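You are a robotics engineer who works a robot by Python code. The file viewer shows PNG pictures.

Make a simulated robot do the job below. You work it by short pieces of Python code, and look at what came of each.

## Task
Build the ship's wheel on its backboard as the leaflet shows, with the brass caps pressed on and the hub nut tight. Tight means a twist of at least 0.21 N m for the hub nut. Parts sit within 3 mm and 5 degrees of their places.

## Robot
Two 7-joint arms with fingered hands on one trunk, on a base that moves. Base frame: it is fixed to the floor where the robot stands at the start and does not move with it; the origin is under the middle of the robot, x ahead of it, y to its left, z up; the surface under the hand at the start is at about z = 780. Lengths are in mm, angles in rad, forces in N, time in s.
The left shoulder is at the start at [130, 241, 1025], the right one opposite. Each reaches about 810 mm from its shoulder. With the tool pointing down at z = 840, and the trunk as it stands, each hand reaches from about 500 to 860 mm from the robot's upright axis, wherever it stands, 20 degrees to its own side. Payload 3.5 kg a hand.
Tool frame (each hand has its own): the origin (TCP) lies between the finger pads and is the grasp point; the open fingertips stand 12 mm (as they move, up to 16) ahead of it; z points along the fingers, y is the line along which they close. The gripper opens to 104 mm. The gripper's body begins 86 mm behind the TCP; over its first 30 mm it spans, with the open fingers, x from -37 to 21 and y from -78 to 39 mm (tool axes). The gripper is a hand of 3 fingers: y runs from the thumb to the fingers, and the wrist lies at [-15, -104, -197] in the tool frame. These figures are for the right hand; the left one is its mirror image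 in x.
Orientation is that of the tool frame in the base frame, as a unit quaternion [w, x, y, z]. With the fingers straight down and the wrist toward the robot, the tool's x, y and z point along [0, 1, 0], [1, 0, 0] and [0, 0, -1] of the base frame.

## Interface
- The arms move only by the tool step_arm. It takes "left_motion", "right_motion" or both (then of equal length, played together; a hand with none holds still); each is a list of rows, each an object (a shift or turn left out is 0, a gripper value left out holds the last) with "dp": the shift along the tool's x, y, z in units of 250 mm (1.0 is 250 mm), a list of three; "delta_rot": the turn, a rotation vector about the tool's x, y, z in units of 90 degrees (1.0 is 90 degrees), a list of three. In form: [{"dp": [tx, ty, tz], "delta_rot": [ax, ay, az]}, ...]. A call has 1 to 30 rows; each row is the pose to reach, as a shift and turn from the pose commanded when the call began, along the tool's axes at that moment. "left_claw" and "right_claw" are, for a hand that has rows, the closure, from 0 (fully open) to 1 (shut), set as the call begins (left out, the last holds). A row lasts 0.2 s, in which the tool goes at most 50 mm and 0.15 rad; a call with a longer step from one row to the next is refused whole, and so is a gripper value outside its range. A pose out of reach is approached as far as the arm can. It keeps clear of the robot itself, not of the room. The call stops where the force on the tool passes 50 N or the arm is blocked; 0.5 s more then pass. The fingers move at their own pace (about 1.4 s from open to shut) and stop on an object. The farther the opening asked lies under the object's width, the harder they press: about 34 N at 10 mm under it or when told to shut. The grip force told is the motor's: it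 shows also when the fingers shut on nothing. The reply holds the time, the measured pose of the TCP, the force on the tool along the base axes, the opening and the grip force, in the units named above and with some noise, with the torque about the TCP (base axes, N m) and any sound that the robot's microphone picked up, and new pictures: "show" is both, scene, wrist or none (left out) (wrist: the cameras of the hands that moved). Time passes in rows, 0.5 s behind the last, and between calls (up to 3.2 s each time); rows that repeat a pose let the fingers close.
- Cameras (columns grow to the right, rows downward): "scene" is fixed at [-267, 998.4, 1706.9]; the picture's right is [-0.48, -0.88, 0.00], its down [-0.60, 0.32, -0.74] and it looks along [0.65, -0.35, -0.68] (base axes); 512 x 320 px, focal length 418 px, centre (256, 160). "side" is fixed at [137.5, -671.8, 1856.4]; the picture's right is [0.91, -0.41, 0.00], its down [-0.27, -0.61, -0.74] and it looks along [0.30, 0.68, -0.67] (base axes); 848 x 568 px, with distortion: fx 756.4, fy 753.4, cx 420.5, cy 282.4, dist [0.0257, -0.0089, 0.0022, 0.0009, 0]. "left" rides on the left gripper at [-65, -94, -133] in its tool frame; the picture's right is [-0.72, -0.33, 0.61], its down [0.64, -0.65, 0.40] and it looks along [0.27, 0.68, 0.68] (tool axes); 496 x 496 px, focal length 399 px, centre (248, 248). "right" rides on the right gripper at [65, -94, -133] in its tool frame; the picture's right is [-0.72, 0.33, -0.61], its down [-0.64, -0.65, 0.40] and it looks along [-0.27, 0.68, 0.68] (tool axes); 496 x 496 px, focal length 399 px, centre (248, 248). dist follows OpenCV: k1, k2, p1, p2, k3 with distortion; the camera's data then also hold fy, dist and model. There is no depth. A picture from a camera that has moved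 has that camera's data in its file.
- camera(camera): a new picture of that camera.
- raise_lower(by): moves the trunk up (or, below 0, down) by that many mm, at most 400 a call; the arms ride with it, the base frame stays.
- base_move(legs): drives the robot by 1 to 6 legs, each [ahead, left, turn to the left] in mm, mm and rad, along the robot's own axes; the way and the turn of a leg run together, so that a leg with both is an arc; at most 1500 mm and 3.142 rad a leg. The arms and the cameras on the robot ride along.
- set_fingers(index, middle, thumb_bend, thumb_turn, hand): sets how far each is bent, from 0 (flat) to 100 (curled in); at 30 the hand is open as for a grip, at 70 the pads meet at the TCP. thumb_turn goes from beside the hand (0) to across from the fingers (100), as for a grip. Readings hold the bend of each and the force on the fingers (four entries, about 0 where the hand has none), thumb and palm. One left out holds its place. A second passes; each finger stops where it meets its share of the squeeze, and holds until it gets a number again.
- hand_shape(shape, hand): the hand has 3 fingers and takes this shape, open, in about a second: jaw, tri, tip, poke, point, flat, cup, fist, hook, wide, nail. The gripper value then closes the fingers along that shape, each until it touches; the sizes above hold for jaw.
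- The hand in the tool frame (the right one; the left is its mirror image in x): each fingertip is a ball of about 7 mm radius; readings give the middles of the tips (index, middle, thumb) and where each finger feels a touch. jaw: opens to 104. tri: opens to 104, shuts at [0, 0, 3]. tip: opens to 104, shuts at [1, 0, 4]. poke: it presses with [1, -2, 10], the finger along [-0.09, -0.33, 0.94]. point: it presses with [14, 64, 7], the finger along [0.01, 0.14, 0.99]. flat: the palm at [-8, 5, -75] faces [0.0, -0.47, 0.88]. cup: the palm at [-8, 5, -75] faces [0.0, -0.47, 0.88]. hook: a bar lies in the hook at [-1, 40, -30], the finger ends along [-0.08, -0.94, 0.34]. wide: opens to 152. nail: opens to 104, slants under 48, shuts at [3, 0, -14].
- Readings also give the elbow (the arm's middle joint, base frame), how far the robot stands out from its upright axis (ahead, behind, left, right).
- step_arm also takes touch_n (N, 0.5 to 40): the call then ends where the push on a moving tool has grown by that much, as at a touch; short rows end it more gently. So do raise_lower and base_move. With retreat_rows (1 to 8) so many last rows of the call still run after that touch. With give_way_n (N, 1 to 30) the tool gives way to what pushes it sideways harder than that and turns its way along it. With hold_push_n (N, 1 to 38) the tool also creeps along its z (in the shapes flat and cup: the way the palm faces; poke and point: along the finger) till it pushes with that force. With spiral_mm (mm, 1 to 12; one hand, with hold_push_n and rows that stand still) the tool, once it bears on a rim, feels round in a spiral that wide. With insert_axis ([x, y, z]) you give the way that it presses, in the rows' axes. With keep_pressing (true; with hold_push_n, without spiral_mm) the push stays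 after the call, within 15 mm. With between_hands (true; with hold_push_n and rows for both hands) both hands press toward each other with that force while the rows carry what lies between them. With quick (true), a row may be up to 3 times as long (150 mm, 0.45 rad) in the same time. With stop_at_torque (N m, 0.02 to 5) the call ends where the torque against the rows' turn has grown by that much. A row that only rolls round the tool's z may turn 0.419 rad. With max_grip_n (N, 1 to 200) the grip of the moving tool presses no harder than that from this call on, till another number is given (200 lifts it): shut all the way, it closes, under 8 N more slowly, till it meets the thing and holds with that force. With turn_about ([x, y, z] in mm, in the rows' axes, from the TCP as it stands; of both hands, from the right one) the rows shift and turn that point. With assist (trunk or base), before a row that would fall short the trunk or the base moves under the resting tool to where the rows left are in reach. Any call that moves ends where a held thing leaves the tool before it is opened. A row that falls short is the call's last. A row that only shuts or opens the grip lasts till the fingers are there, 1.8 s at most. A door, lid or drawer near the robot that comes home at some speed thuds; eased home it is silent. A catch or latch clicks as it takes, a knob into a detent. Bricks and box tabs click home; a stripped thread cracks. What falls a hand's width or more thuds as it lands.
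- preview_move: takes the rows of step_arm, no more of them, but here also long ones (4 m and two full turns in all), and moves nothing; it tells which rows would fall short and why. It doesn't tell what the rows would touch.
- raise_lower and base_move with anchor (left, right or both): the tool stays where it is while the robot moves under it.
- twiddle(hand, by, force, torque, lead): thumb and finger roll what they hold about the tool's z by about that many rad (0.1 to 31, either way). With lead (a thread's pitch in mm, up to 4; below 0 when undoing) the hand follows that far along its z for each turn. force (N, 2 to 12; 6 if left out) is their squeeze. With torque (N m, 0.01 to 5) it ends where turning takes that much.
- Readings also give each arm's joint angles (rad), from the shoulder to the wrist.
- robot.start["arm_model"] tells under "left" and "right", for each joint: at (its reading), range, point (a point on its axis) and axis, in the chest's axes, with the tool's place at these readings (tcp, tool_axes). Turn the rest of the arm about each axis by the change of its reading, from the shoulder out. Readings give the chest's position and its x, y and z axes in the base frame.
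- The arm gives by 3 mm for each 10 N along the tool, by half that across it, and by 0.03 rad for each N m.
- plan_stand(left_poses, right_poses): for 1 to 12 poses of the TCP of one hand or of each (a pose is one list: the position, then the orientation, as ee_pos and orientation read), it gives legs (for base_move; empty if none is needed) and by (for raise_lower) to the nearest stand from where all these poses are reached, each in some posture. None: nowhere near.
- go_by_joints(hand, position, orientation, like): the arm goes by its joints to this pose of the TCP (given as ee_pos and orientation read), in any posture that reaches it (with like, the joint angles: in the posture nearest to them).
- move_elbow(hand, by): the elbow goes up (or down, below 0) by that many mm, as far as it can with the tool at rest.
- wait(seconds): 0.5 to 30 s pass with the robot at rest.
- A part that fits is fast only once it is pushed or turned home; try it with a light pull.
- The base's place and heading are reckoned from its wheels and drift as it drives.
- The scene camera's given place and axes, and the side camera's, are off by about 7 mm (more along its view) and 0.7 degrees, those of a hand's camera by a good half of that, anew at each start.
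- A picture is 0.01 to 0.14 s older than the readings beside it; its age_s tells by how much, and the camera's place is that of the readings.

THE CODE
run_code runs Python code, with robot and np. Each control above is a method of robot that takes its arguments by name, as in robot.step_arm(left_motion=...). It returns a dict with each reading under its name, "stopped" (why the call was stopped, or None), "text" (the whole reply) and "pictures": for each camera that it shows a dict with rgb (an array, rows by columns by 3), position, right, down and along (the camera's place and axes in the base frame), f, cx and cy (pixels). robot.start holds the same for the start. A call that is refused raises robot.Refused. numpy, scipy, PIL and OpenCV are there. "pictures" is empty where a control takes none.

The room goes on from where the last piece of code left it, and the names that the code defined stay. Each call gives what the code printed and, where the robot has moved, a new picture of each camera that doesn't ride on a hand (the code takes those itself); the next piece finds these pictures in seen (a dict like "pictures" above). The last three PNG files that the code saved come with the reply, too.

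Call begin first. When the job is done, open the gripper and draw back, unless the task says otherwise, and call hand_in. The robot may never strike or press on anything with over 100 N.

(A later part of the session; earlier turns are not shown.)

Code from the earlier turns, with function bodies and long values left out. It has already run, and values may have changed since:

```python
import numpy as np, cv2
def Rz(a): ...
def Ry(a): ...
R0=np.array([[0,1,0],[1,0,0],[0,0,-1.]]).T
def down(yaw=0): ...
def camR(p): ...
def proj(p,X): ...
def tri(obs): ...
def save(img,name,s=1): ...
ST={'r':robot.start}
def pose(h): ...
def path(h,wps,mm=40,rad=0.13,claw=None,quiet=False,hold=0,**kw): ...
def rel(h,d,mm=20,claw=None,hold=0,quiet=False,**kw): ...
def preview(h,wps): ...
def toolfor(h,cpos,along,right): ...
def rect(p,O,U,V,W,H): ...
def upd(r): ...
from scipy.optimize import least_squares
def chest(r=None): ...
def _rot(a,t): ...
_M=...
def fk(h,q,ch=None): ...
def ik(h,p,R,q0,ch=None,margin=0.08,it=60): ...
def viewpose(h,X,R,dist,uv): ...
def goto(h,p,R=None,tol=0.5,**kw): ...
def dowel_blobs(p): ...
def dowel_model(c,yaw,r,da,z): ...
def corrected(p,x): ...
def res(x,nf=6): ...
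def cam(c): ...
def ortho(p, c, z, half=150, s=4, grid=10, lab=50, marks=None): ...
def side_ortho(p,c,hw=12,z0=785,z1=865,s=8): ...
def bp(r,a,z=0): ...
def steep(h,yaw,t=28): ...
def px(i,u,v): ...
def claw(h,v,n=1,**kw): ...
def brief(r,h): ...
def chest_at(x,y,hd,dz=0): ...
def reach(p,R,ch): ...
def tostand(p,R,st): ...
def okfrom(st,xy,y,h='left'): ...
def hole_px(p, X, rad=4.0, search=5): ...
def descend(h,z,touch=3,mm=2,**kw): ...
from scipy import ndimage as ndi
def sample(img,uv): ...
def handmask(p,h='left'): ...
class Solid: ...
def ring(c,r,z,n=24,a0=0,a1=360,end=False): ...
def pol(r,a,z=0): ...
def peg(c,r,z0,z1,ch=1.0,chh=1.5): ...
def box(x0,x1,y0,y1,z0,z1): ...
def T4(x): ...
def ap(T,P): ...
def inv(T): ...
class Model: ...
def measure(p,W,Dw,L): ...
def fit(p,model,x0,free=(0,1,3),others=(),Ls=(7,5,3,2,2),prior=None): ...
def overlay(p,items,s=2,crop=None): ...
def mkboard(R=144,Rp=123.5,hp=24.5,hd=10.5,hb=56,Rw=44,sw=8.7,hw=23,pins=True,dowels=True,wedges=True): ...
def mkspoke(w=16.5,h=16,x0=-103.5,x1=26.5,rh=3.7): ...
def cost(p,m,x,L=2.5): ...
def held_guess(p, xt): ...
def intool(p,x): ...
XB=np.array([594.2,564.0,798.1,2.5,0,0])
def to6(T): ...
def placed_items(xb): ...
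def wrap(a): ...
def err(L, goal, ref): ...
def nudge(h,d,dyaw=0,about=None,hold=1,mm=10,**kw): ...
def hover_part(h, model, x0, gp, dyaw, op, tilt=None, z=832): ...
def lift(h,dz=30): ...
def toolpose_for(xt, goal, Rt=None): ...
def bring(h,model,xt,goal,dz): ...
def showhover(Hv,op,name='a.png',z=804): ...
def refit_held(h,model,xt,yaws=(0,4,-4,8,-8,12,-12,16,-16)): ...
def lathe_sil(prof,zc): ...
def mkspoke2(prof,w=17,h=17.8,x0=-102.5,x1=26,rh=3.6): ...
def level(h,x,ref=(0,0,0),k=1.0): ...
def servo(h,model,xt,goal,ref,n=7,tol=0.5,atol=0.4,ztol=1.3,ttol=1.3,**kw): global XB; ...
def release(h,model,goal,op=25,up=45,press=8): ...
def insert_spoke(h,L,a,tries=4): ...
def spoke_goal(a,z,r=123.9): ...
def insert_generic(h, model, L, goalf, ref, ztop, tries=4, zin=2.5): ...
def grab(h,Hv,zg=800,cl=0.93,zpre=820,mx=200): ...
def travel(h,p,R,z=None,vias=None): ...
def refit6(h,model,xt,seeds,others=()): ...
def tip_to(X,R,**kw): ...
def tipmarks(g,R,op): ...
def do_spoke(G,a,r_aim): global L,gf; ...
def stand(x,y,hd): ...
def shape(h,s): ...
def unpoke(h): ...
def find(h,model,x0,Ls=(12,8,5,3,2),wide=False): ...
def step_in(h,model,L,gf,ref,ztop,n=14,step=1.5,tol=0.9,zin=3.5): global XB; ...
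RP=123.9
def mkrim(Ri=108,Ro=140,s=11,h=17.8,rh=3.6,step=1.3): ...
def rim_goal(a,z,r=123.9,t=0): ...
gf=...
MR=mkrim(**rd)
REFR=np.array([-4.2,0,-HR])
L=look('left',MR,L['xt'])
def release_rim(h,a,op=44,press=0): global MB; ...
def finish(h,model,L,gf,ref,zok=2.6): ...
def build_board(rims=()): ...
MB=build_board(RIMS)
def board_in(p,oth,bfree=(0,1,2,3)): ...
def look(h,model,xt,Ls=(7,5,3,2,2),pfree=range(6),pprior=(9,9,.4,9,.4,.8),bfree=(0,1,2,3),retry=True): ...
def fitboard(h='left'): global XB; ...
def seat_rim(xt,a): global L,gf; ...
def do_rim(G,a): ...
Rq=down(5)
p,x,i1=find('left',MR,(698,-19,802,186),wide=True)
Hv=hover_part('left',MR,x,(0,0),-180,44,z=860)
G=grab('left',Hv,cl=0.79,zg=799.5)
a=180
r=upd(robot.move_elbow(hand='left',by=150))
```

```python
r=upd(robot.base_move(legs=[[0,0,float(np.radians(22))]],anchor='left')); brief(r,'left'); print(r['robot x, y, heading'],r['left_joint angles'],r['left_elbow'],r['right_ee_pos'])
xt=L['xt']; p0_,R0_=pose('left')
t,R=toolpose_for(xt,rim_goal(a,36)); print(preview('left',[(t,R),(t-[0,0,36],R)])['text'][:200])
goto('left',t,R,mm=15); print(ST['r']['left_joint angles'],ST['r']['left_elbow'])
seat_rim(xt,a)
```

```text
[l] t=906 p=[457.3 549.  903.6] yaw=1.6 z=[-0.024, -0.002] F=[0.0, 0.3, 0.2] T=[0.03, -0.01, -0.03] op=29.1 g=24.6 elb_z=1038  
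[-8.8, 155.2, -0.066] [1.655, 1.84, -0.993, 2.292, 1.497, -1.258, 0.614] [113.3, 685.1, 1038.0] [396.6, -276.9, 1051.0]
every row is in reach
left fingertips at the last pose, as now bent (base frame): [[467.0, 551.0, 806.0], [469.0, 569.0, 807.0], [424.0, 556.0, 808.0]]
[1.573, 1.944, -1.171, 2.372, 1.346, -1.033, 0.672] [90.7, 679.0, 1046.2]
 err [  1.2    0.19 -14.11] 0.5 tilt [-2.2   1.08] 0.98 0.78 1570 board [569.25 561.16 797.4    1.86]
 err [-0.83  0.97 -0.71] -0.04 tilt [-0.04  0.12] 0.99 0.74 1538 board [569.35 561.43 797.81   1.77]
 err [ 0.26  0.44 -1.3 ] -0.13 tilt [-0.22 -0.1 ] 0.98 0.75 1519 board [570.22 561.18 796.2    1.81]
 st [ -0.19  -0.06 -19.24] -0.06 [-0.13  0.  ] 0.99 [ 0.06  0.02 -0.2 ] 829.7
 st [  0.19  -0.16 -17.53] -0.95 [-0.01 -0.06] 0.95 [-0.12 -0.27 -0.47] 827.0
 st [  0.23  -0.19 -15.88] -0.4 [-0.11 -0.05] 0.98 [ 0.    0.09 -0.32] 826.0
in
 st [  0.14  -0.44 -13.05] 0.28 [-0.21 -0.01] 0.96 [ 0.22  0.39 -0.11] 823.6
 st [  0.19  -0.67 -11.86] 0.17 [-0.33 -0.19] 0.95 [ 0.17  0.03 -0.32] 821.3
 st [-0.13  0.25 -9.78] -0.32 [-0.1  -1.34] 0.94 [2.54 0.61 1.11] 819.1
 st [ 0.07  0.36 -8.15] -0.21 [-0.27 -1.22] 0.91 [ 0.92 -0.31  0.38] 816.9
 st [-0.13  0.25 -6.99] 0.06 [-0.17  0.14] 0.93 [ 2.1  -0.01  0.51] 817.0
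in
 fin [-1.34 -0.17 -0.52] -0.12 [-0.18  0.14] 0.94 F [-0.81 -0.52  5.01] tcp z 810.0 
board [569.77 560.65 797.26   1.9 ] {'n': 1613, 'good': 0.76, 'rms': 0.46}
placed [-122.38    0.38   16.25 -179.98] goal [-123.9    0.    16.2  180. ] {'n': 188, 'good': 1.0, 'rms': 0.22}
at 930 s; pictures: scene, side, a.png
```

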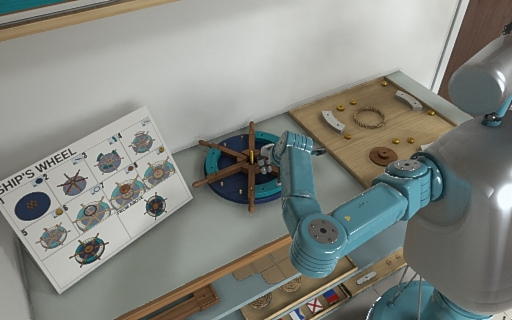

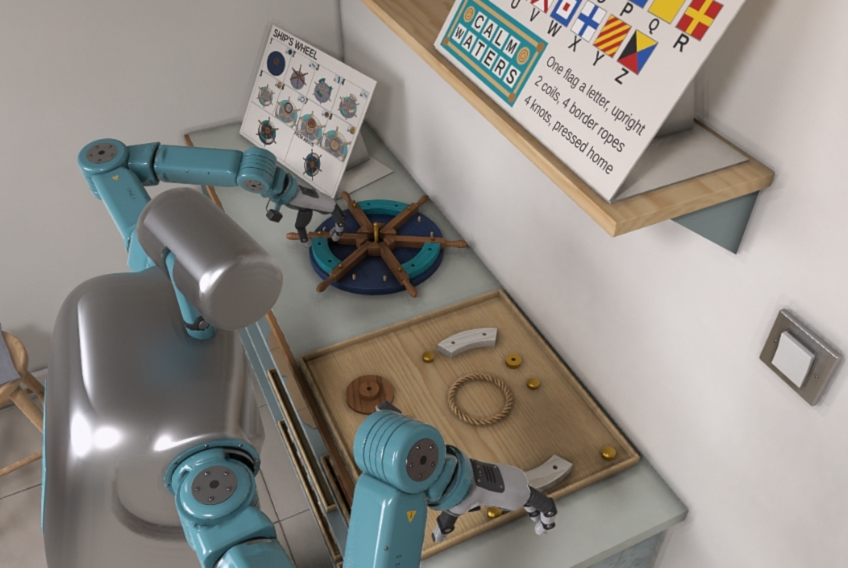

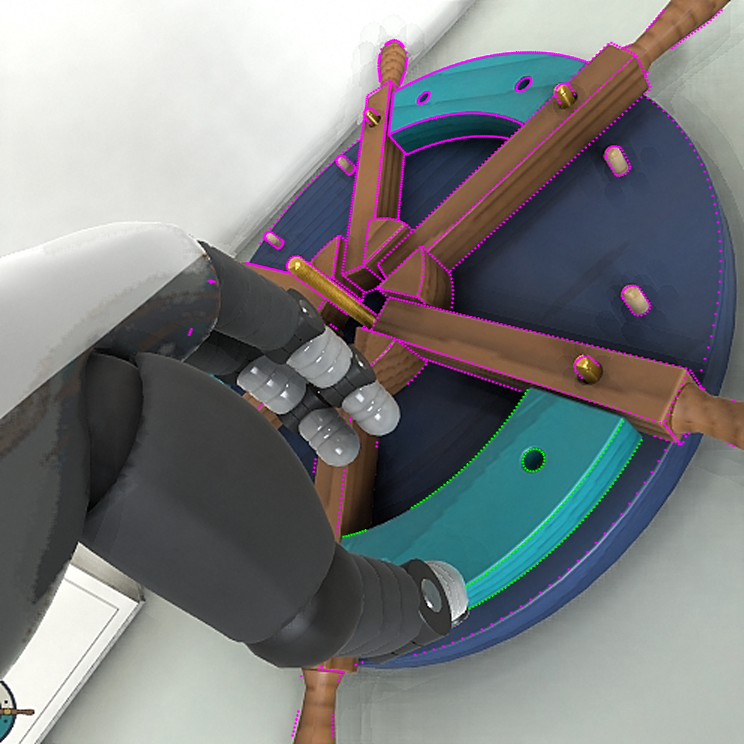

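```python
_hm0=handmask
HZ=ndi.binary_dilation(_hm0(G['p'])|_hm0(Hv['p']),iterations=2)
def handmask(p,h='left'):
    m=_hm0(p,h); return m&HZ if USEHZ else m
USEHZ=True
def jl(): 
    q=np.array(ST['r']['left_joint angles']); m=np.minimum(q-_M['left']['lo'],_M['left']['hi']-q); print('joint margins',m.round(2),'elbow',ST['r']['left_elbow'])
claw('left',1-44/104,2); travel('left',(627,219,860),down(-92)); jl()
p,x,i1=find('left',MR,(627,219,802,88),wide=True); print(x,i1)
Hv=hover_part('left',MR,x,(0,0),-180,44,z=860); showhover(Hv,43,z=802)
```

```text
joint margins [1.25 0.87 1.51 1.2  1.13 0.52 2.19] elbow [429.6, 478.8, 971.5]
[625.82 216.21 802.    86.78   0.     0.  ] {'n': 258, 'good': 0.97, 'rms': 0.41}
part [625.06 217.27 802.    86.85] {'n': 264, 'good': 0.97, 'rms': 0.38} grip [625.06 217.27]
[l] t=943 p=[624.8 215.2 860.9] yaw=-93.2 z=[-0.006, -0.002] F=[0.2, -1.4, -0.3] T=[-0.03, 0.02, -0.02] op=44.5 g=0.0 elb_z=968
at 943 s; pictures: scene, side, a.png
```

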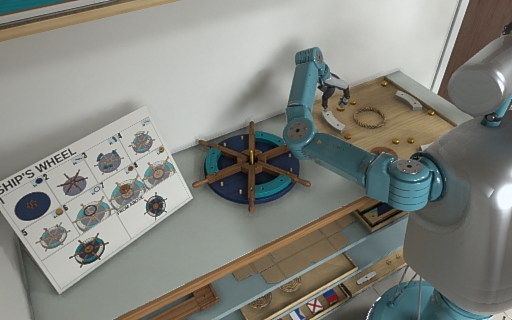

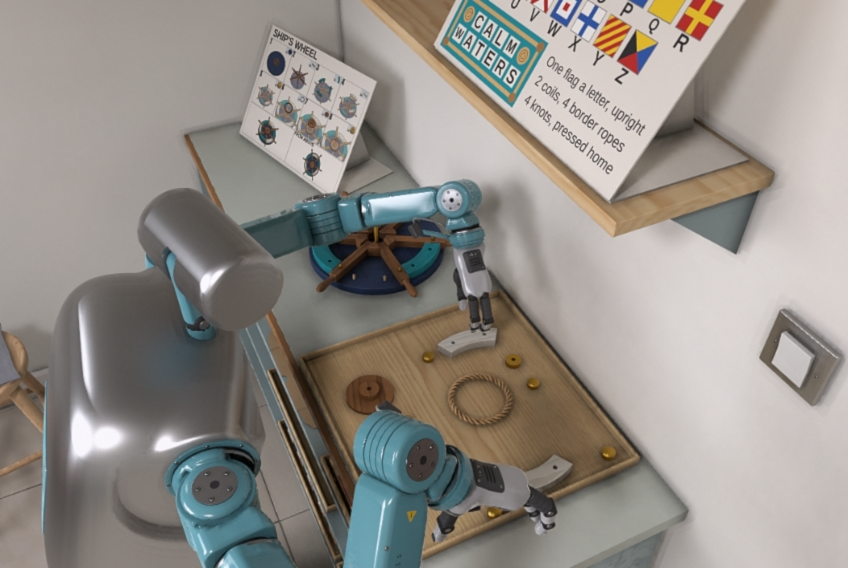

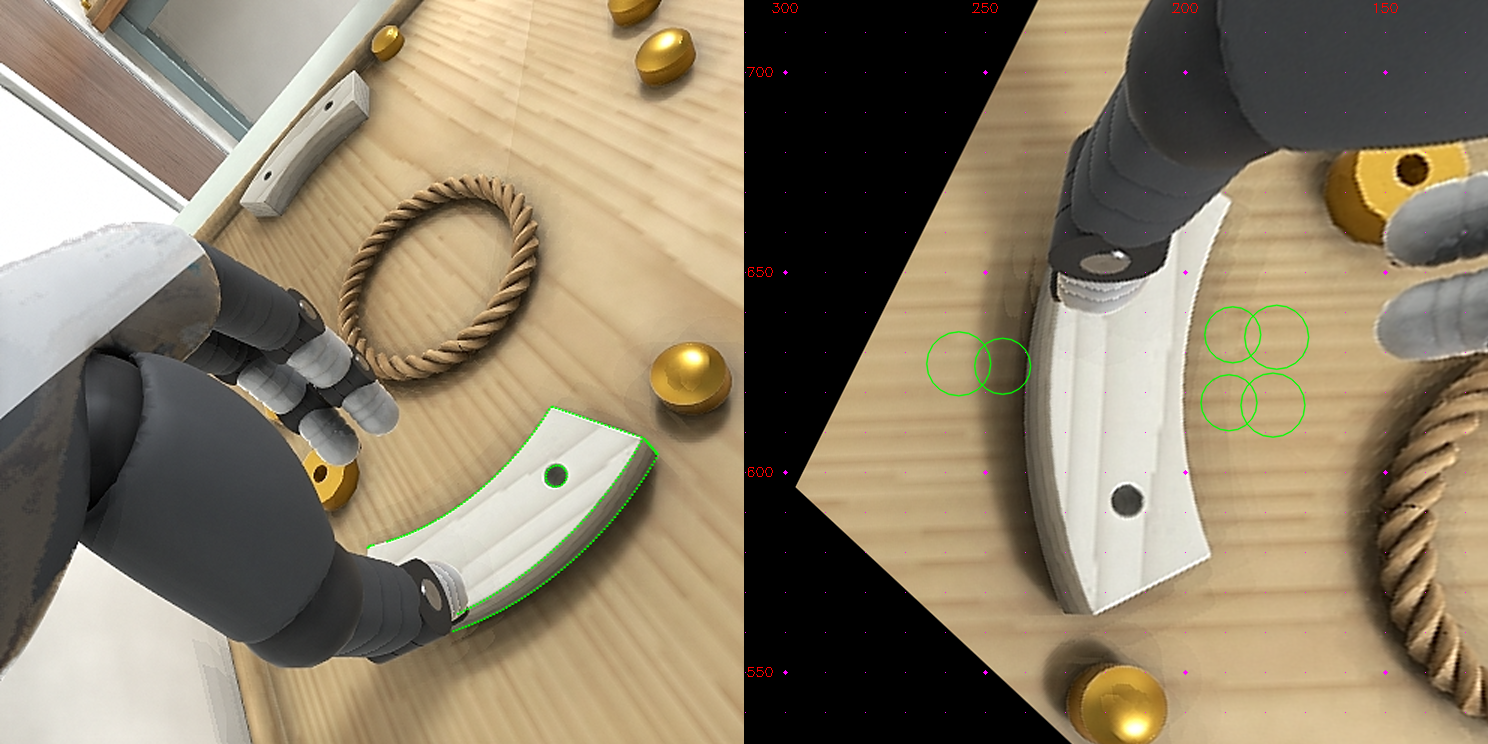

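```python
def do_rim(G,a):
    lift('left'); t,R=toolpose_for(G['xt'],rim_goal(a,36)); travel('left',t,R); brief(ST['r'],'left'); jl()
    q=np.array(ST['r']['left_joint angles']); m=np.minimum(q-_M['left']['lo'],_M['left']['hi']-q)
    if ST['r']['left_elbow'][2]<930 or (m<0.05).sum()>1: print('posture!'); return
    seat_rim(G['xt'],a)
goto('left',(Hv['g'][0],Hv['g'][1],835),Hv['R'])
G=grab('left',Hv,cl=0.79,zg=799.5); a=120
if G: do_rim(G,a)
```

```text
[l] t=950 p=[626.4 216.  798.2] yaw=-93.3 z=[0.002, -0.002] F=[-0.4, -0.3, 0.2] T=[0.03, -0.01, 0.01] op=44.5 g=0.1 elb_z=938  
[l] t=951 p=[626.3 215.8 798.4] yaw=-93.3 z=[0.004, -0.002] F=[-0.8, 0.0, 0.2] T=[-0.01, 0.0, 0.0] op=27.2 g=21.6 elb_z=938  
[15.9, 8.5, 0.0, 0.1, 24.5, 0.0]
held [  -1.3    -1.13   -3.8   -89.41    1.63 -178.93] {'n': 170, 'good': 0.93, 'rms': 0.31}
[l] t=961 p=[505.9 666.  845.9] yaw=-57.6 z=[-0.002, 0.006] F=[0.5, 0.3, 0.8] T=[0.03, 0.02, -0.01] op=28.4 g=23.7 elb_z=1013  
joint margins [1.66 1.   1.71 1.2  0.73 0.57 1.81] elbow [194.1, 685.1, 1012.8]
 err [  2.05   0.09 -15.63] 1.05 tilt [-3.7   2.57] 0.86 0.69 1844 board [571.19 561.84 796.11   1.74]
 err [ 0.28 -0.3  -0.52] -0.24 tilt [0.34 0.15] 0.85 0.68 1840 board [572.61 561.37 797.72   1.71]
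 st [  0.37  -0.64 -21.38] -0.24 [0.25 0.04] 0.85 [-0.26  0.11 -0.33] 832.2
 st [ -0.62  -0.01 -18.95] -0.23 [0.23 0.19] 0.85 [ 0.12 -0.19 -0.6 ] 828.3
 st [  0.14  -0.27 -15.74] 0.42 [ 0.26 -0.42] 0.84 [-0.14 -0.07  0.03] 825.1
in
 st [ -0.01  -0.2  -15.13] 0.42 [ 0.28 -0.77] 0.87 [-0.56  0.2   3.12] 823.1
 st [  0.23  -0.73 -15.85] 0.22 [ 0.14 -0.85] 0.83 [ 0.12 -0.05  5.  ] 823.0
 st [ -0.01  -0.32 -15.19] 0.2 [ 0.13 -0.85] 0.84 [-1.88  0.82 10.28] 822.6
 st [ -0.11  -0.43 -15.83] -0.11 [ 0.04 -1.08] 0.84 [-2.21  1.07 13.63] 824.0
 st [ -0.04  -0.36 -15.71] -0.15 [ 0.26 -1.19] 0.81 [-1.58  0.46 16.28] 823.6
 st [  0.05  -0.27 -15.71] -0.2 [ 0.28 -1.2 ] 0.84 [ 0.21  1.94 19.21] 823.7
 st [  0.02  -0.16 -15.56] -0.2 [ 0.34 -1.2 ] 0.81 [ 0.61  2.1  21.82] 823.5
 st [ -0.14   0.15 -15.25] -0.07 [-0.09 -0.94] 0.85 [-0.79  2.45 24.74] 822.5
 st [ -0.06   0.19 -15.2 ] -0.03 [-0.18 -0.92] 0.87 [-0.04  3.03 26.13] 821.0
 st [  0.04   0.04 -15.3 ] -0.02 [-0.24 -0.77] 0.86 [-0.35  1.98 27.87] 820.7
 st [  0.03   0.04 -15.28] 0.0 [-0.26 -0.81] 0.82 [-0.44  1.81 28.18] 819.7
 st [ -0.11   0.33 -14.69] -0.03 [-0.1  -0.81] 0.84 [-0.45  1.04 28.79] 817.1
 st [ -0.18   0.45 -14.5 ] -0.01 [-0.09 -0.72] 0.86 [-0.87  0.88 27.36] 816.9
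 st [ -0.1    0.34 -14.69] 0.04 [-0.12 -0.72] 0.82 [-0.86  1.1  25.95] 817.0
at 981 s; pictures: scene, side, a.png
```

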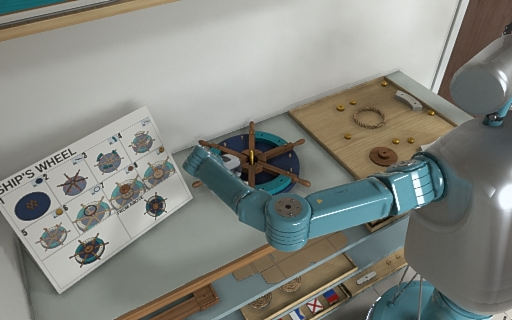

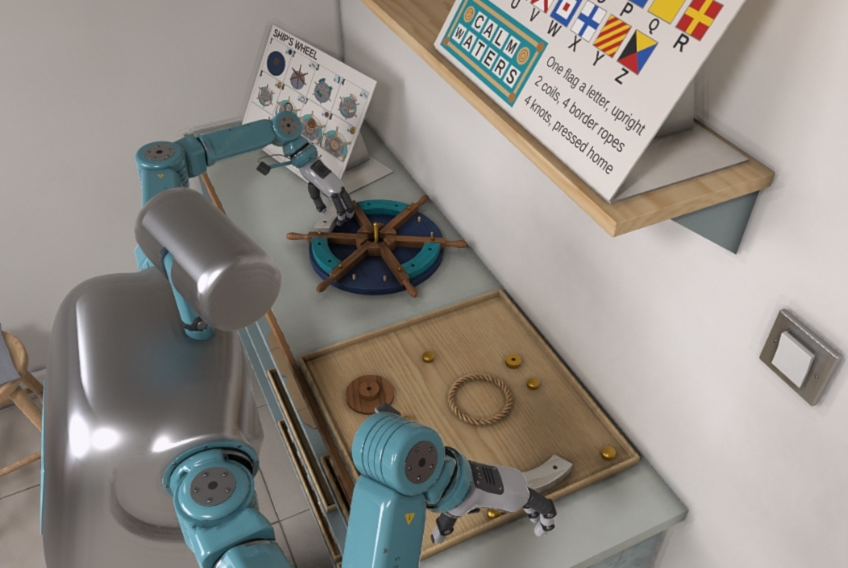

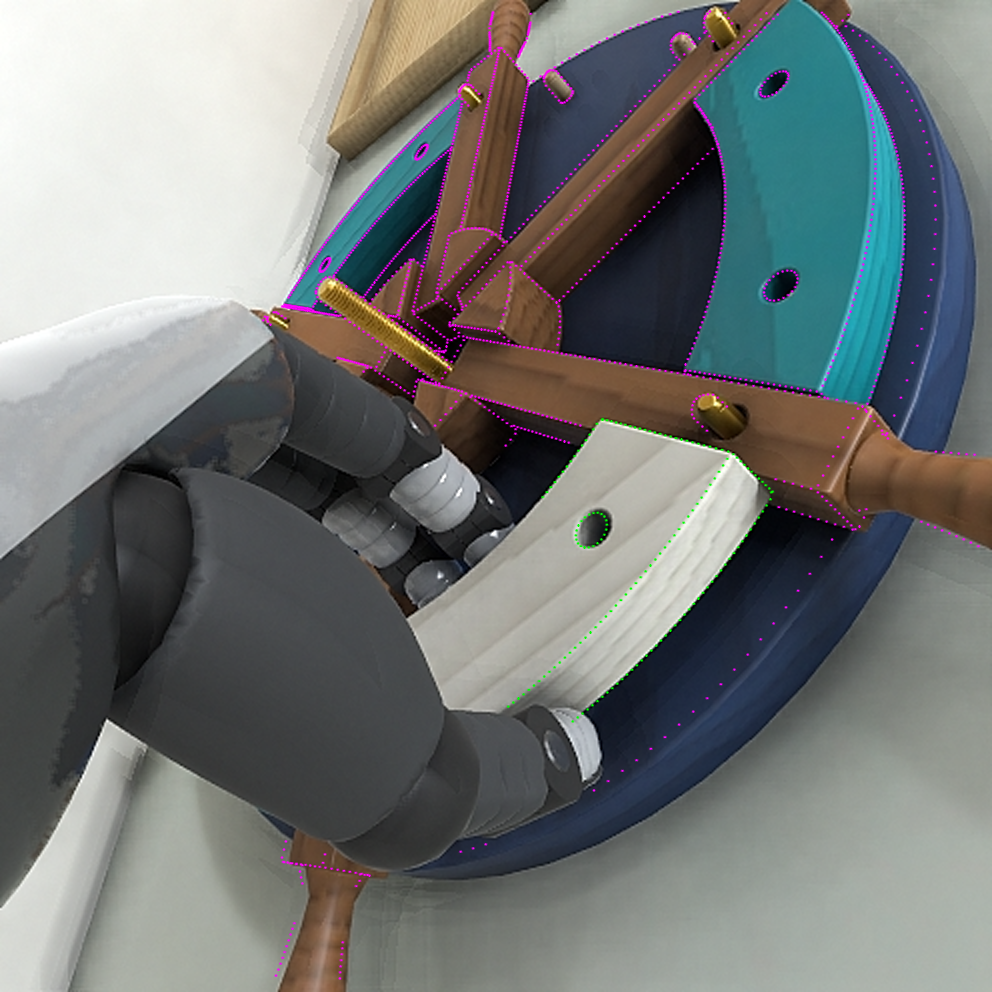

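```python
r=rel('left',(0,0,28),mm=3); r=upd(robot.wait(seconds=0.5)); print(r['left_mean force'],r['left_ee_pos'])
p,x,xt=refit6('left',MR,L['xt'],[(0,0),(3,0),(-3,0)])
L=look('left',MR,xt); print(err(L,gf(0),REFR)[:2],L['x'],L['xb'],L['i1'],L['i2'])
xb6,i6=fit(L['p'],MB,L['xb'],free=range(6),others=[(MR,T4(L['x']))],Ls=(5,3,2,2)); print(xb6,i6,to6(inv(T4(xb6))@T4(L['x'])),rim_goal(120,0))
save(overlay(L['p'],[(MR,L['x']),(MB,xb6)],2.5,(100,0,496,496)),'a.png')
```

```text
[l] t=983 p=[506.  665.6 829.8] yaw=-56.5 z=[0.072, -0.03] F=[0.5, -0.3, -0.6] T=[0.0, 0.05, 0.0] op=29.4 g=24.6 elb_z=1019  
[-0.01, -0.3, -0.16] [506.5, 665.5, 829.8]
held [   1.31    1.07  -10.11  -87.26    4.32 -177.76] {'n': 165, 'good': 0.85, 'rms': 0.36}
(array([ -0.55,   0.82, -26.75]), np.float64(1.006629396644513)) [507.45 665.41 839.72 120.79  -0.93  -0.44] [572.08 561.17 796.7    1.79   0.     0.  ] {'n': 165, 'good': 0.84, 'rms': 0.34} {'n': 1829, 'good': 0.67, 'rms': 0.46}
[572.3  560.79 796.2    1.83  -0.13  -0.19] {'n': 1833, 'good': 0.68, 'rms': 0.49} [-61.39 106.48  44.02 118.96  -1.16  -0.43] [-61.95 107.3   16.2  120.     0.     0.  ]
at 985 s; pictures: scene, side, a.png
```

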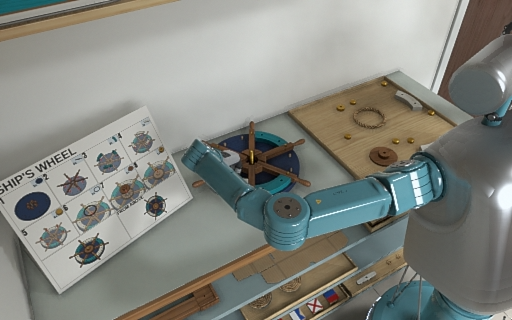

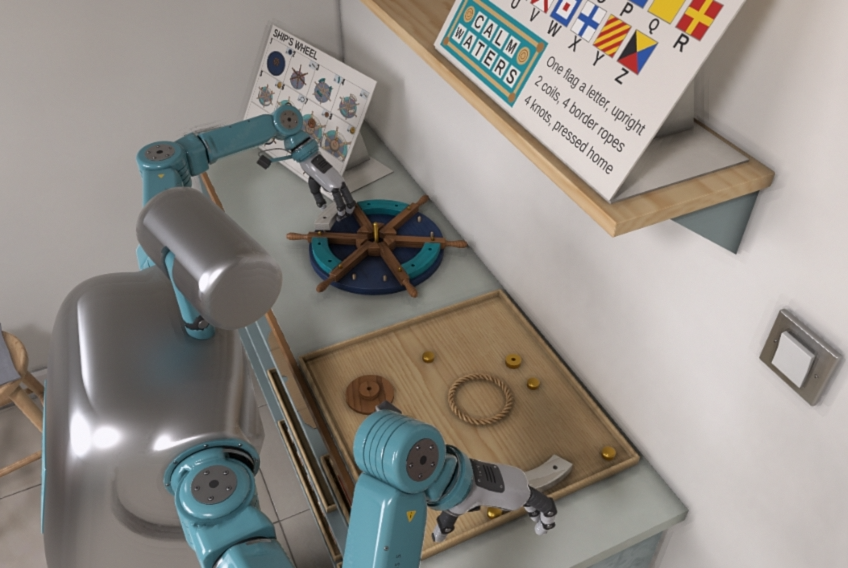

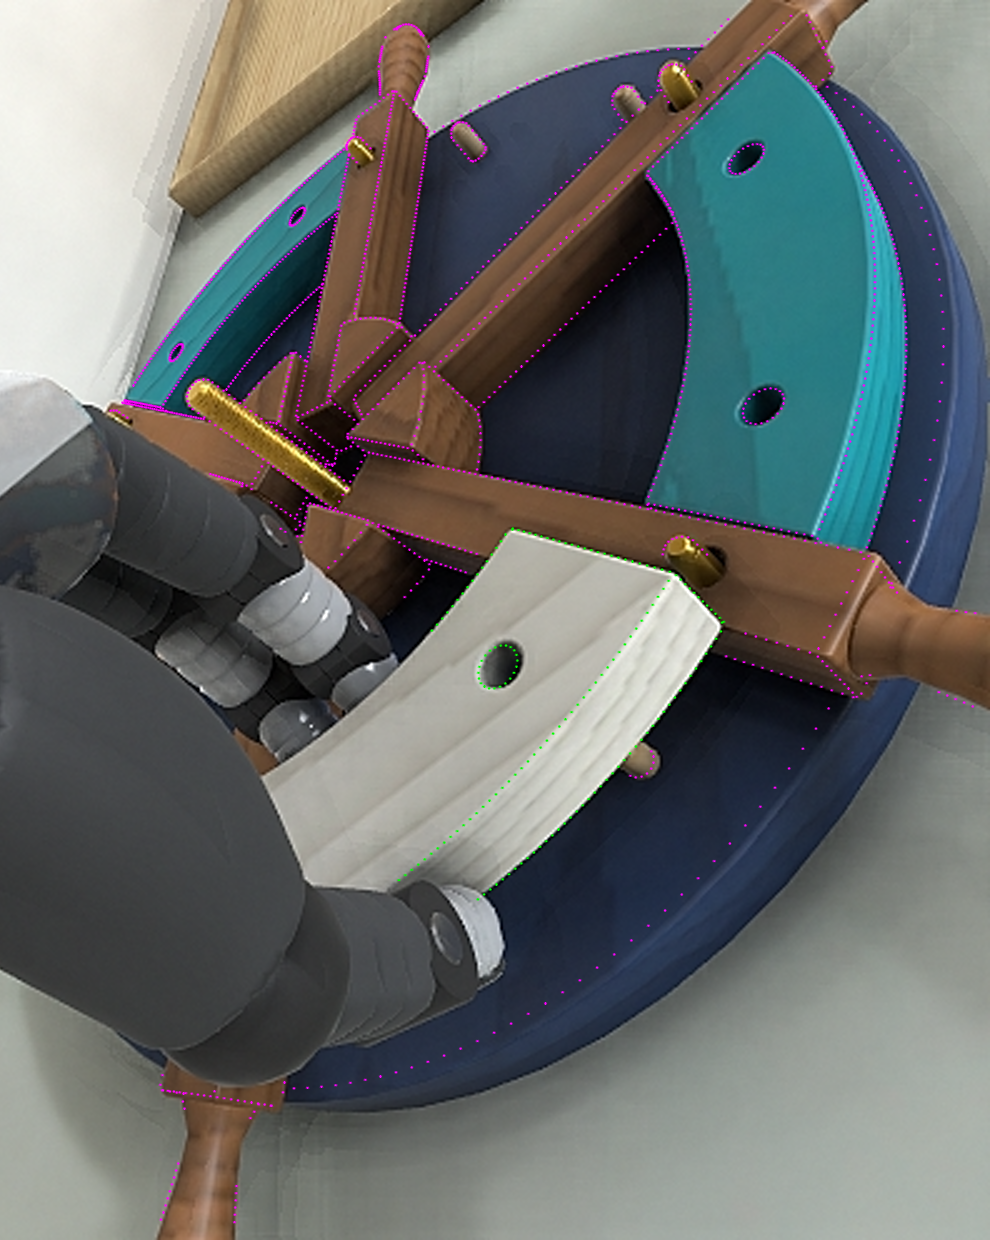

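```python
X=np.array([510,660,815.])
for yaw,tl,dist in [(75,-15,380),(70,-15,420),(65,-15,450),(60,-10,450)]:
    R=Rz(yaw)@Ry(tl)@R0; t=viewpose('right',X,R,dist,(135,235))
    w=[((480,0,1030),down(30)),(t+[0,0,60],R),(t,R)]
    tx=preview('right',w)['text']; print(t,tx[:250])
    if 'every row' in tx: break
if 'every row' in tx and t[2]>880:
    r=path('right',w); print(r['right_elbow'])
    upd(robot.wait(seconds=0.5)); pr=cam('right'); pr['hand']='right'
    save(pr['rgb'],'a.png',2)
```

```text
[512.75 482.9  949.11] right hand would fall short: row 2, 3 (row 2: joint 2 at its end (1 is at the shoulder); short by 58.0 mm and 0.105 rad; no clear posture reaches the last pose from here; it does with the base 71.0 mm ahead and 71.0 to the left; it does with the tool
[485.03 454.69 974.19] right hand would fall short: row 2, 3 (row 2: joint 2 at its end (1 is at the shoulder); short by 17.0 mm and 0.035 rad; no clear posture reaches the last pose from here; it does with the base 100.0 mm ahead and 0.0 to the left; it does with the tool
[456.19 437.05 993.  ] every row is in reach
right fingertips at the last pose, as now bent (base frame): [[475.0, 491.0, 1005.0], [491.0, 485.0, 1005.0], [432.0, 386.0, 976.0]]
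[r] t=989 p=[453.7 438.1 994.4] yaw=65.0 z=[0.111, 0.235] F=[0.0, 0.5, -0.4] T=[-0.04, 0.0, -0.01] op=103.6 g=0.1 elb_z=1144  
[358.7, 17.9, 1144.2]
at 990 s; pictures: scene, side, a.png
```

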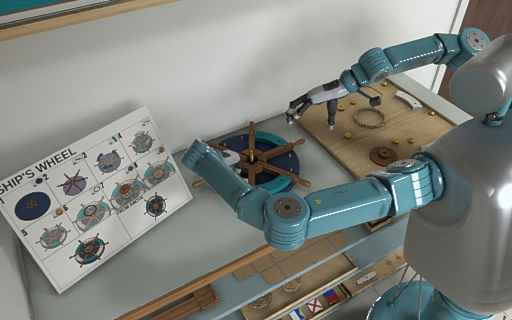

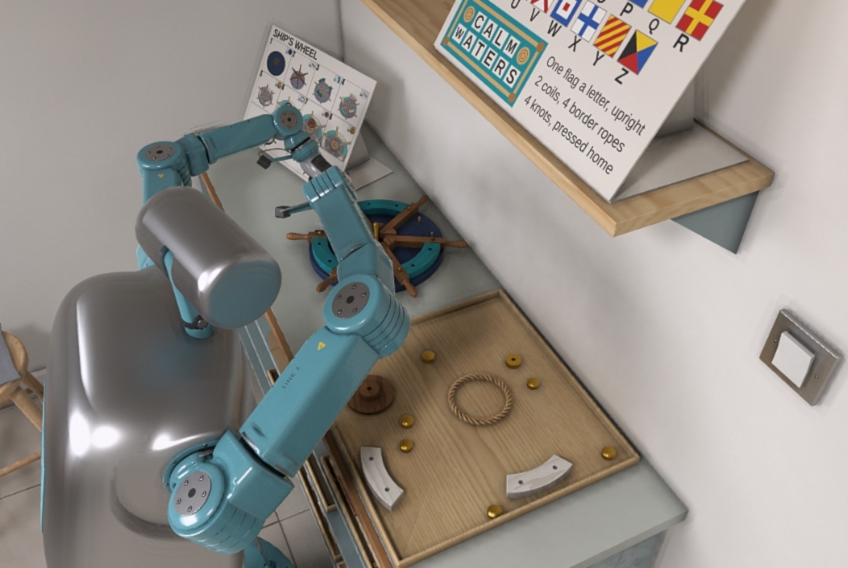

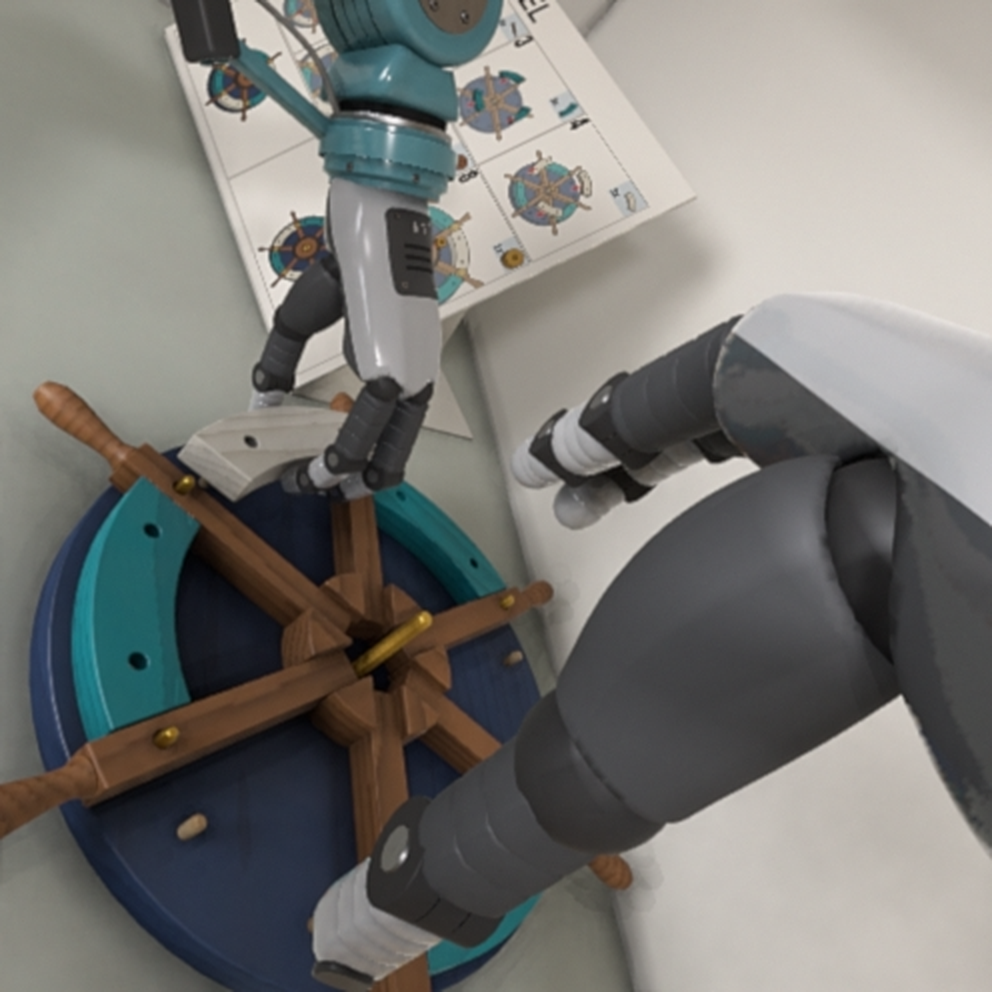

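```python
USEHZ=False
pr['mask']=_hm0(pr,'right'); mk=np.zeros((496,496),np.uint8); cv2.fillPoly(mk,[np.array([(138,232),(160,212),(175,180),(222,185),(205,245),(175,255),(145,252)])],1); pr['mask']|=mk>0
USEHZ=True
L=look('left',MR,L['xt'])
oth=[(MR,T4(L['x']))]
best=max([fit(pr,MB,L['xb']+[dx,dy,0,0,0,0],free=(0,1,3),others=oth,Ls=(12,9,6,4,2)) for dx,dy in [(0,0),(6,0),(-6,0),(0,6),(0,-6)]],key=lambda t:t[1]['good'])
xbr,ir=fit(pr,MB,best[0],free=range(6),others=oth,Ls=(4,3,2,2)); print(xbr,ir)
xr=to6(T4(xbr)@T4(L['rel'])); print('left rel',L['rel'])
hl=ap(T4(L['x']),pol(RP,15)-[RP,0,0]); hl2=ap(T4(L['x']),pol(RP,-15)-[RP,0,0])
uvl=proj(L['p'],hl)[0]; print(uvl,proj(pr,ap(T4(xr),pol(RP,15)-[RP,0,0])))
xr2,i2=fit(pr,MR,xr,free=(0,1,2),Ls=(6,4,3,2)); print('right rel',to6(inv(T4(xbr))@T4(xr2)),i2)
save(np.hstack([overlay(pr,[(MR,xr),(MB,xbr)],5,(40,170,220,330)),cv2.resize(pr['rgb'][170:330,40:220],None,fx=5,fy=5,interpolation=cv2.INTER_CUBIC)]),'a.png')
```

```text
[570.34 560.45 803.57   1.95   0.51  -0.06] {'n': 2185, 'good': 0.68, 'rms': 0.52}
left rel [-61.37 106.19  42.9  119.27  -0.96  -0.58]
[298.5  265.93] [[124.53 216.95]]
right rel [-67.44  89.37  54.24 119.27  -0.96  -0.58] {'n': 208, 'good': 0.59, 'rms': 0.59}
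at 990 s; pictures: scene, side, a.png
```

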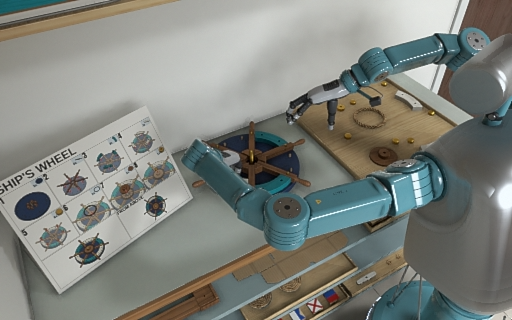

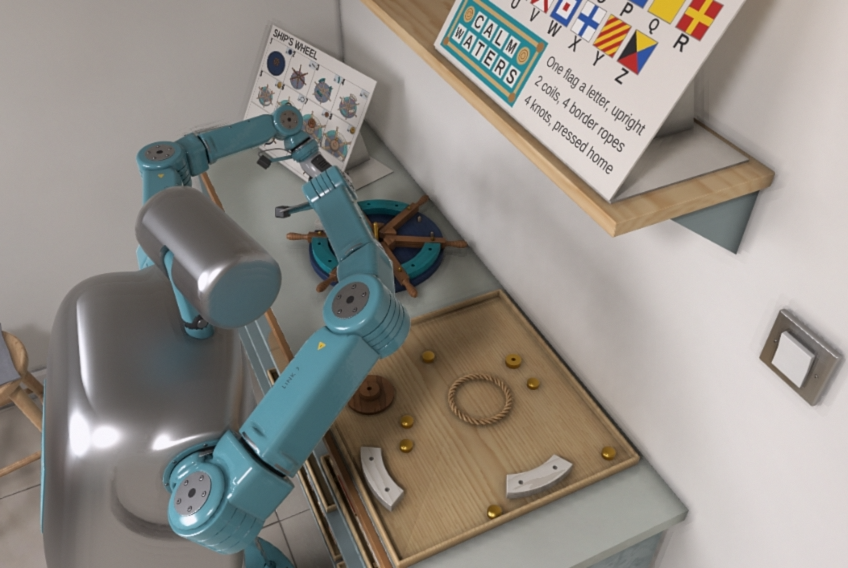

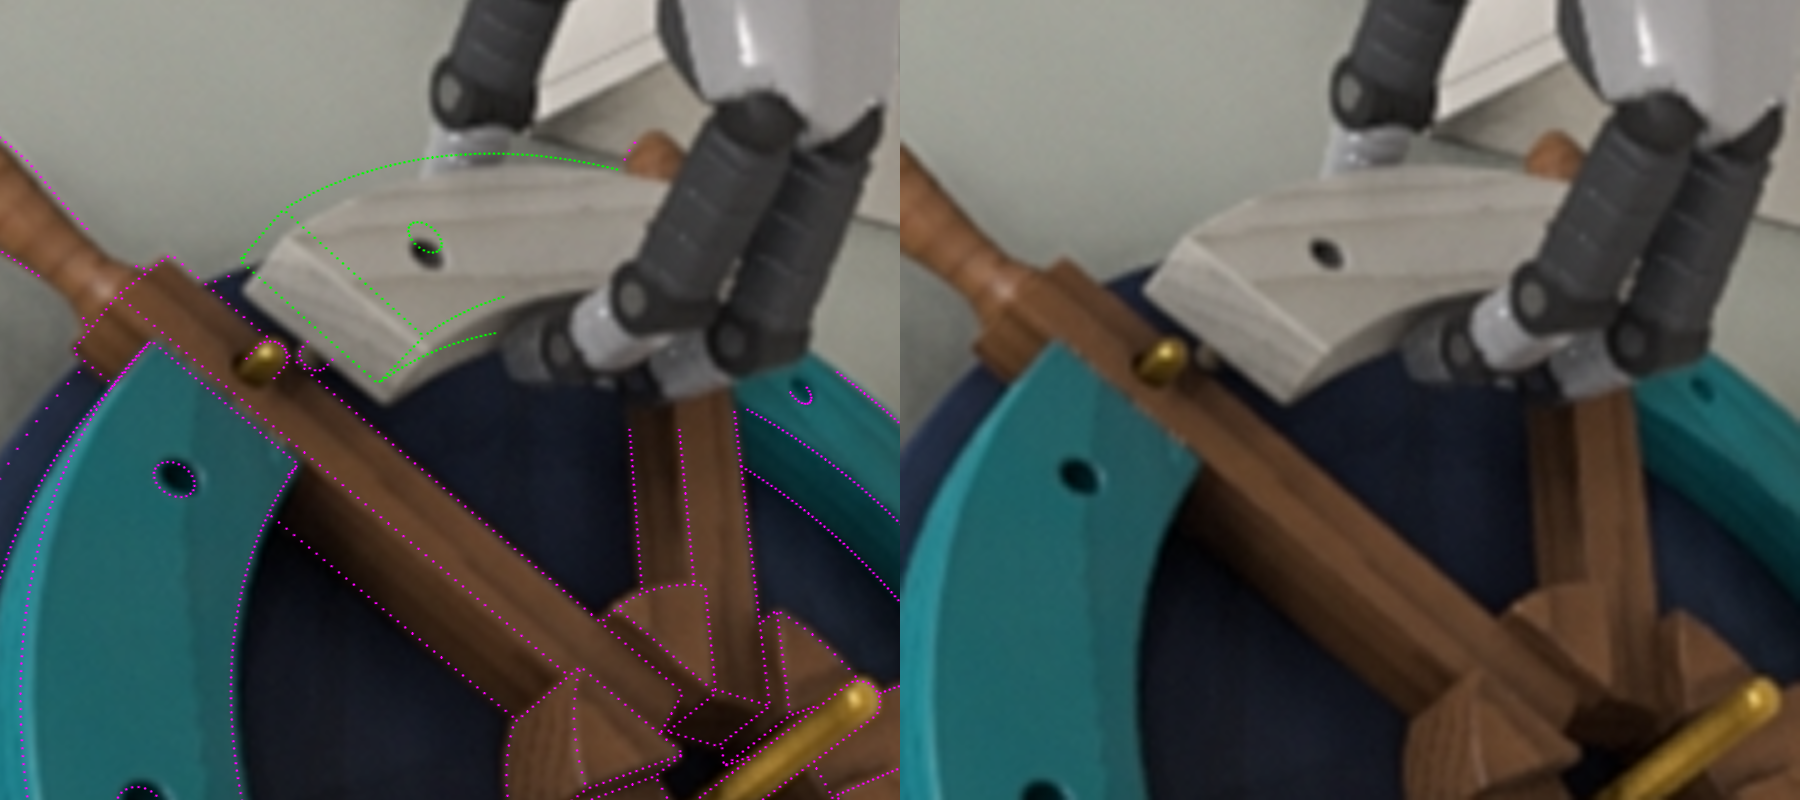

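```python
def fit2(views,model,x0,free=range(6),Ls=(8,6,4,3,2,2)):
    # views: (picture, board pose, weight); x in the board frame
    x=np.array(x0,float); free=list(free)
    for L_ in Ls:
        dat=[]
        for p_,xb_,wt in views:
            T_=T4(xb_)@T4(x); P_,D_=model.points(p_,T_,[(MB,T4(xb_))]); tg,n,w=measure(p_,ap(T_,P_),D_@T_[:3,:3].T,L_); dat.append((p_,T4(xb_),P_,tg,n,w*wt))
        def res(y):
            z=x.copy(); z[free]=y
            return np.concatenate([((proj(p_,ap(Tb@T4(z),P_))-tg)*n).sum(1)*w for p_,Tb,P_,tg,n,w in dat])
        x[free]=least_squares(res,x[free],loss='cauchy',f_scale=max(0.5,L_/4)).x
    gs=[]
    for p_,Tb,P_,tg,n,w in dat:
        r_=((proj(p_,ap(Tb@T4(x),P_))-tg)*n).sum(1); gs.append(round(float(((w>0.3*w.max())&(np.abs(r_)<1)).mean()),2))
    return x,gs
# seed from the hole and two corners
def btri(pairs):
    ob=[]
    for p_,xb_,uv in pairs:
        Ti=inv(T4(xb_)); q=dict(p_); q['position']=ap(Ti,p_['position']); q['right'],q['down'],q['along']=(Ti[:3,:3]@camR(p_)).T; ob.append((q,*uv))
    return tri(ob)
Hh,rs=btri([(L['p'],L['xb'],uvl),(pr,xbr,(40+1326.5/5-180-0.4,170+254/5-0.4))]); print('hole',Hh,rs,'left-only',ap(T4(L['rel']),pol(RP,15)-[RP,0,0]),'goal',pol(RP,135))
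x0=L['rel'].copy(); x0[:3]+=Hh-ap(T4(L['rel']),pol(RP,15)-[RP,0,0])
x2,gs=fit2([(L['p'],L['xb'],1),(pr,xbr,1.5)],MR,x0,Ls=(5,4,3,2,2)); print(x2,gs)
save(np.hstack([overlay(pr,[(MR,to6(T4(xbr)@T4(x2))),(MB,xbr)],4,(40,170,220,350)),overlay(L['p'],[(MR,to6(T4(L['xb'])@T4(x2))),(MB,L['xb'])],4,(190,190,420,370))]),'a.png')
```

```text
hole [-85.33  85.3   39.94] [0.002593788777654455, 0.0025937887776924483] left-only [-87.28  86.83  42.51] goal [-87.61  87.61   0.  ]
[-60.55 105.08  40.99 121.55   0.33  -2.83] [0.69, 0.68]
at 990 s; pictures: a.png
```

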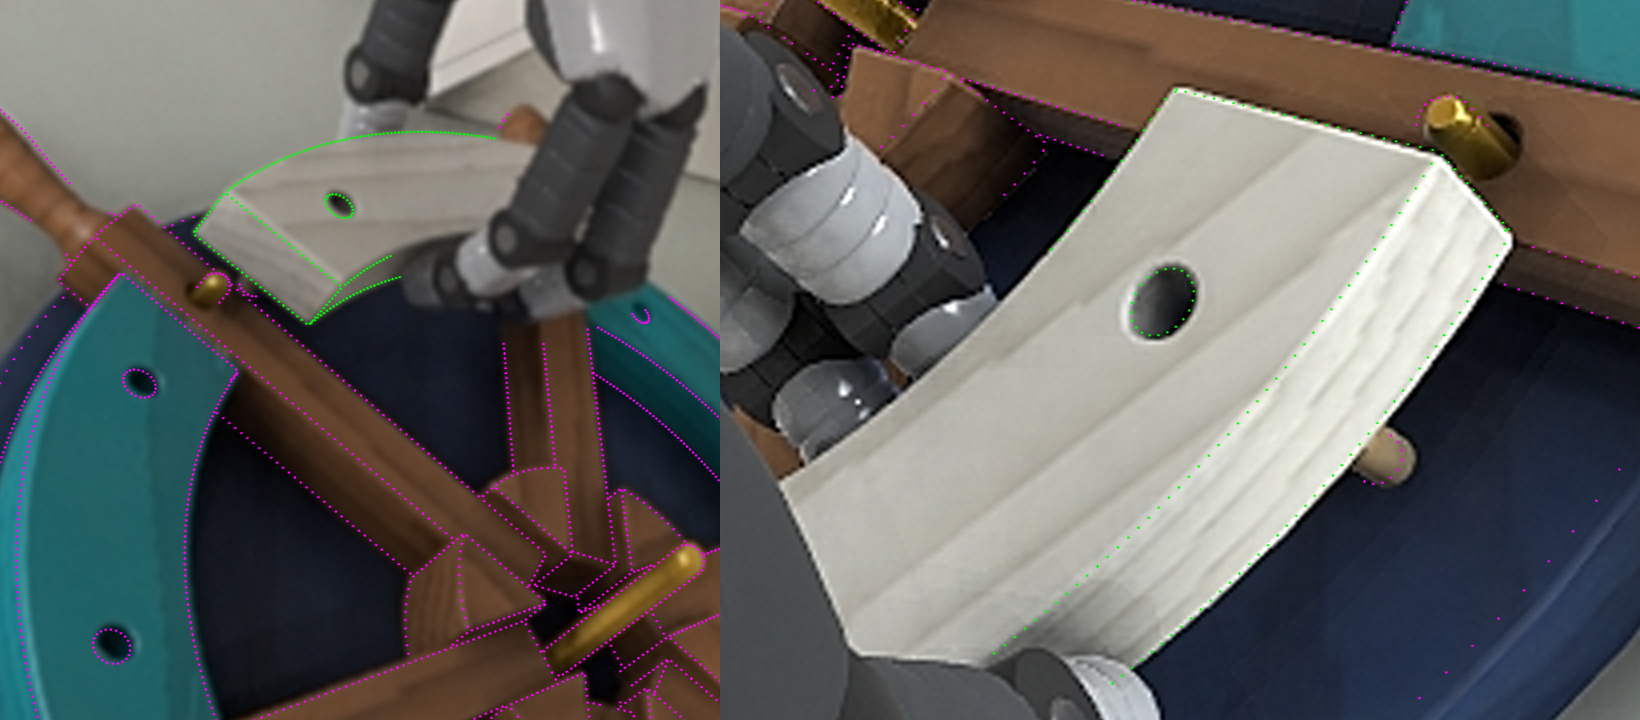

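```python
_meas0=measure
def measure_raw(p,W,Dw,L):
    if 'f32' not in p: p['f32']=cv2.GaussianBlur(p['rgb'].astype(np.float32),(0,0),0.6)
    uv=proj(p,W); t=proj(p,W+0.3*Dw)-uv; t/=np.linalg.norm(t,axis=1)[:,None]+1e-9; n=np.stack([-t[:,1],t[:,0]],1)
    s_=np.arange(-L-1,L+1.01,0.25)
    pr_=sum(sample(p['f32'],uv[:,None]+s_[None,:,None]*n[:,None]+k*t[:,None]) for k in(-0.8,0,0.8))/3
    pr_=255*(np.maximum(pr_,0)/255)**GAM
    df=pr_[:,6:]-pr_[:,:-6]; g=np.sqrt((df**2).sum(2)+4*(df[...,0]-df[...,2])**2); sm=s_[3:-3]
    pk=np.zeros_like(g,bool); pk[:,1:-1]=(g[:,1:-1]>=g[:,:-2])&(g[:,1:-1]>=g[:,2:])
    g=g/np.sqrt(pr_.mean((1,2))+30)[:,None]*10
    sc=np.where(pk,np.sqrt(g)*np.exp(-0.5*(sm/(0.8*L))**2),0); k=sc.argmax(1); i=np.arange(len(k))
    gg=g[i,k]*(sc[i,k]>0)
    return uv+n*sm[k][:,None],n,np.clip((gg-8)/30,0,1)
hp_=pol(RP,15)-[RP,0,0]
for GAM in (1.0,1.5,2.2):
    measure=measure_raw
    x_,i_=fit(L['p'],MR,to6(T4(L['xb'])@T4(x2)),free=range(6),Ls=(4,3,2,2)); r_=to6(inv(T4(L['xb']))@T4(x_)); print(GAM,r_,i_,ap(T4(r_),hp_),fit2([(L['p'],L['xb'],1),(pr,xbr,1.5)],MR,x2,Ls=(3,2,2)))
    print('   at grasp',fit(G['p'],MR,G['x'],free=range(6),Ls=(4,3,2,2)))
measure=_meas0
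print('   at grasp old',fit(G['p'],MR,G['x'],free=range(6),Ls=(4,3,2,2)))
```

```text
1.0 [-60.86 105.63  41.91 119.36  -0.77  -0.6 ] {'n': 166, 'good': 0.86, 'rms': 0.31} [-86.74  86.23  41.52] (array([-60.41, 105.13,  40.9 , 121.35,   0.22,  -2.63]), [0.66, 0.72])
   at grasp (array([625.13, 217.01, 801.91,  85.66,  -1.73,   1.01]), {'n': 170, 'good': 0.92, 'rms': 0.31})
1.5 [-60.7  105.51  41.73 119.38  -0.78  -0.7 ] {'n': 166, 'good': 0.9, 'rms': 0.32} [-86.57  86.1   41.28] (array([-60.34, 105.11,  40.91, 121.07,  -0.  ,  -2.4 ]), [0.73, 0.86])
   at grasp (array([625.15, 216.82, 801.68,  85.59,  -1.77,   1.08]), {'n': 170, 'good': 0.92, 'rms': 0.31})
2.2 [-60.52 105.35  41.53 119.44  -0.8   -0.85] {'n': 166, 'good': 0.9, 'rms': 0.3} [-86.38  85.92  40.99] (array([-60.26, 105.07,  40.96, 120.73,  -0.22,  -2.22]), [0.88, 0.87])
   at grasp (array([625.21, 216.7 , 801.59,  85.49,  -1.86,   1.18]), {'n': 171, 'good': 0.87, 'rms': 0.3})
   at grasp old (array([625.06, 217.22, 802.17,  85.8 ,  -1.67,   0.82]), {'n': 171, 'good': 0.92, 'rms': 0.31})
at 990 s; pictures: none, as the robot has not moved
```

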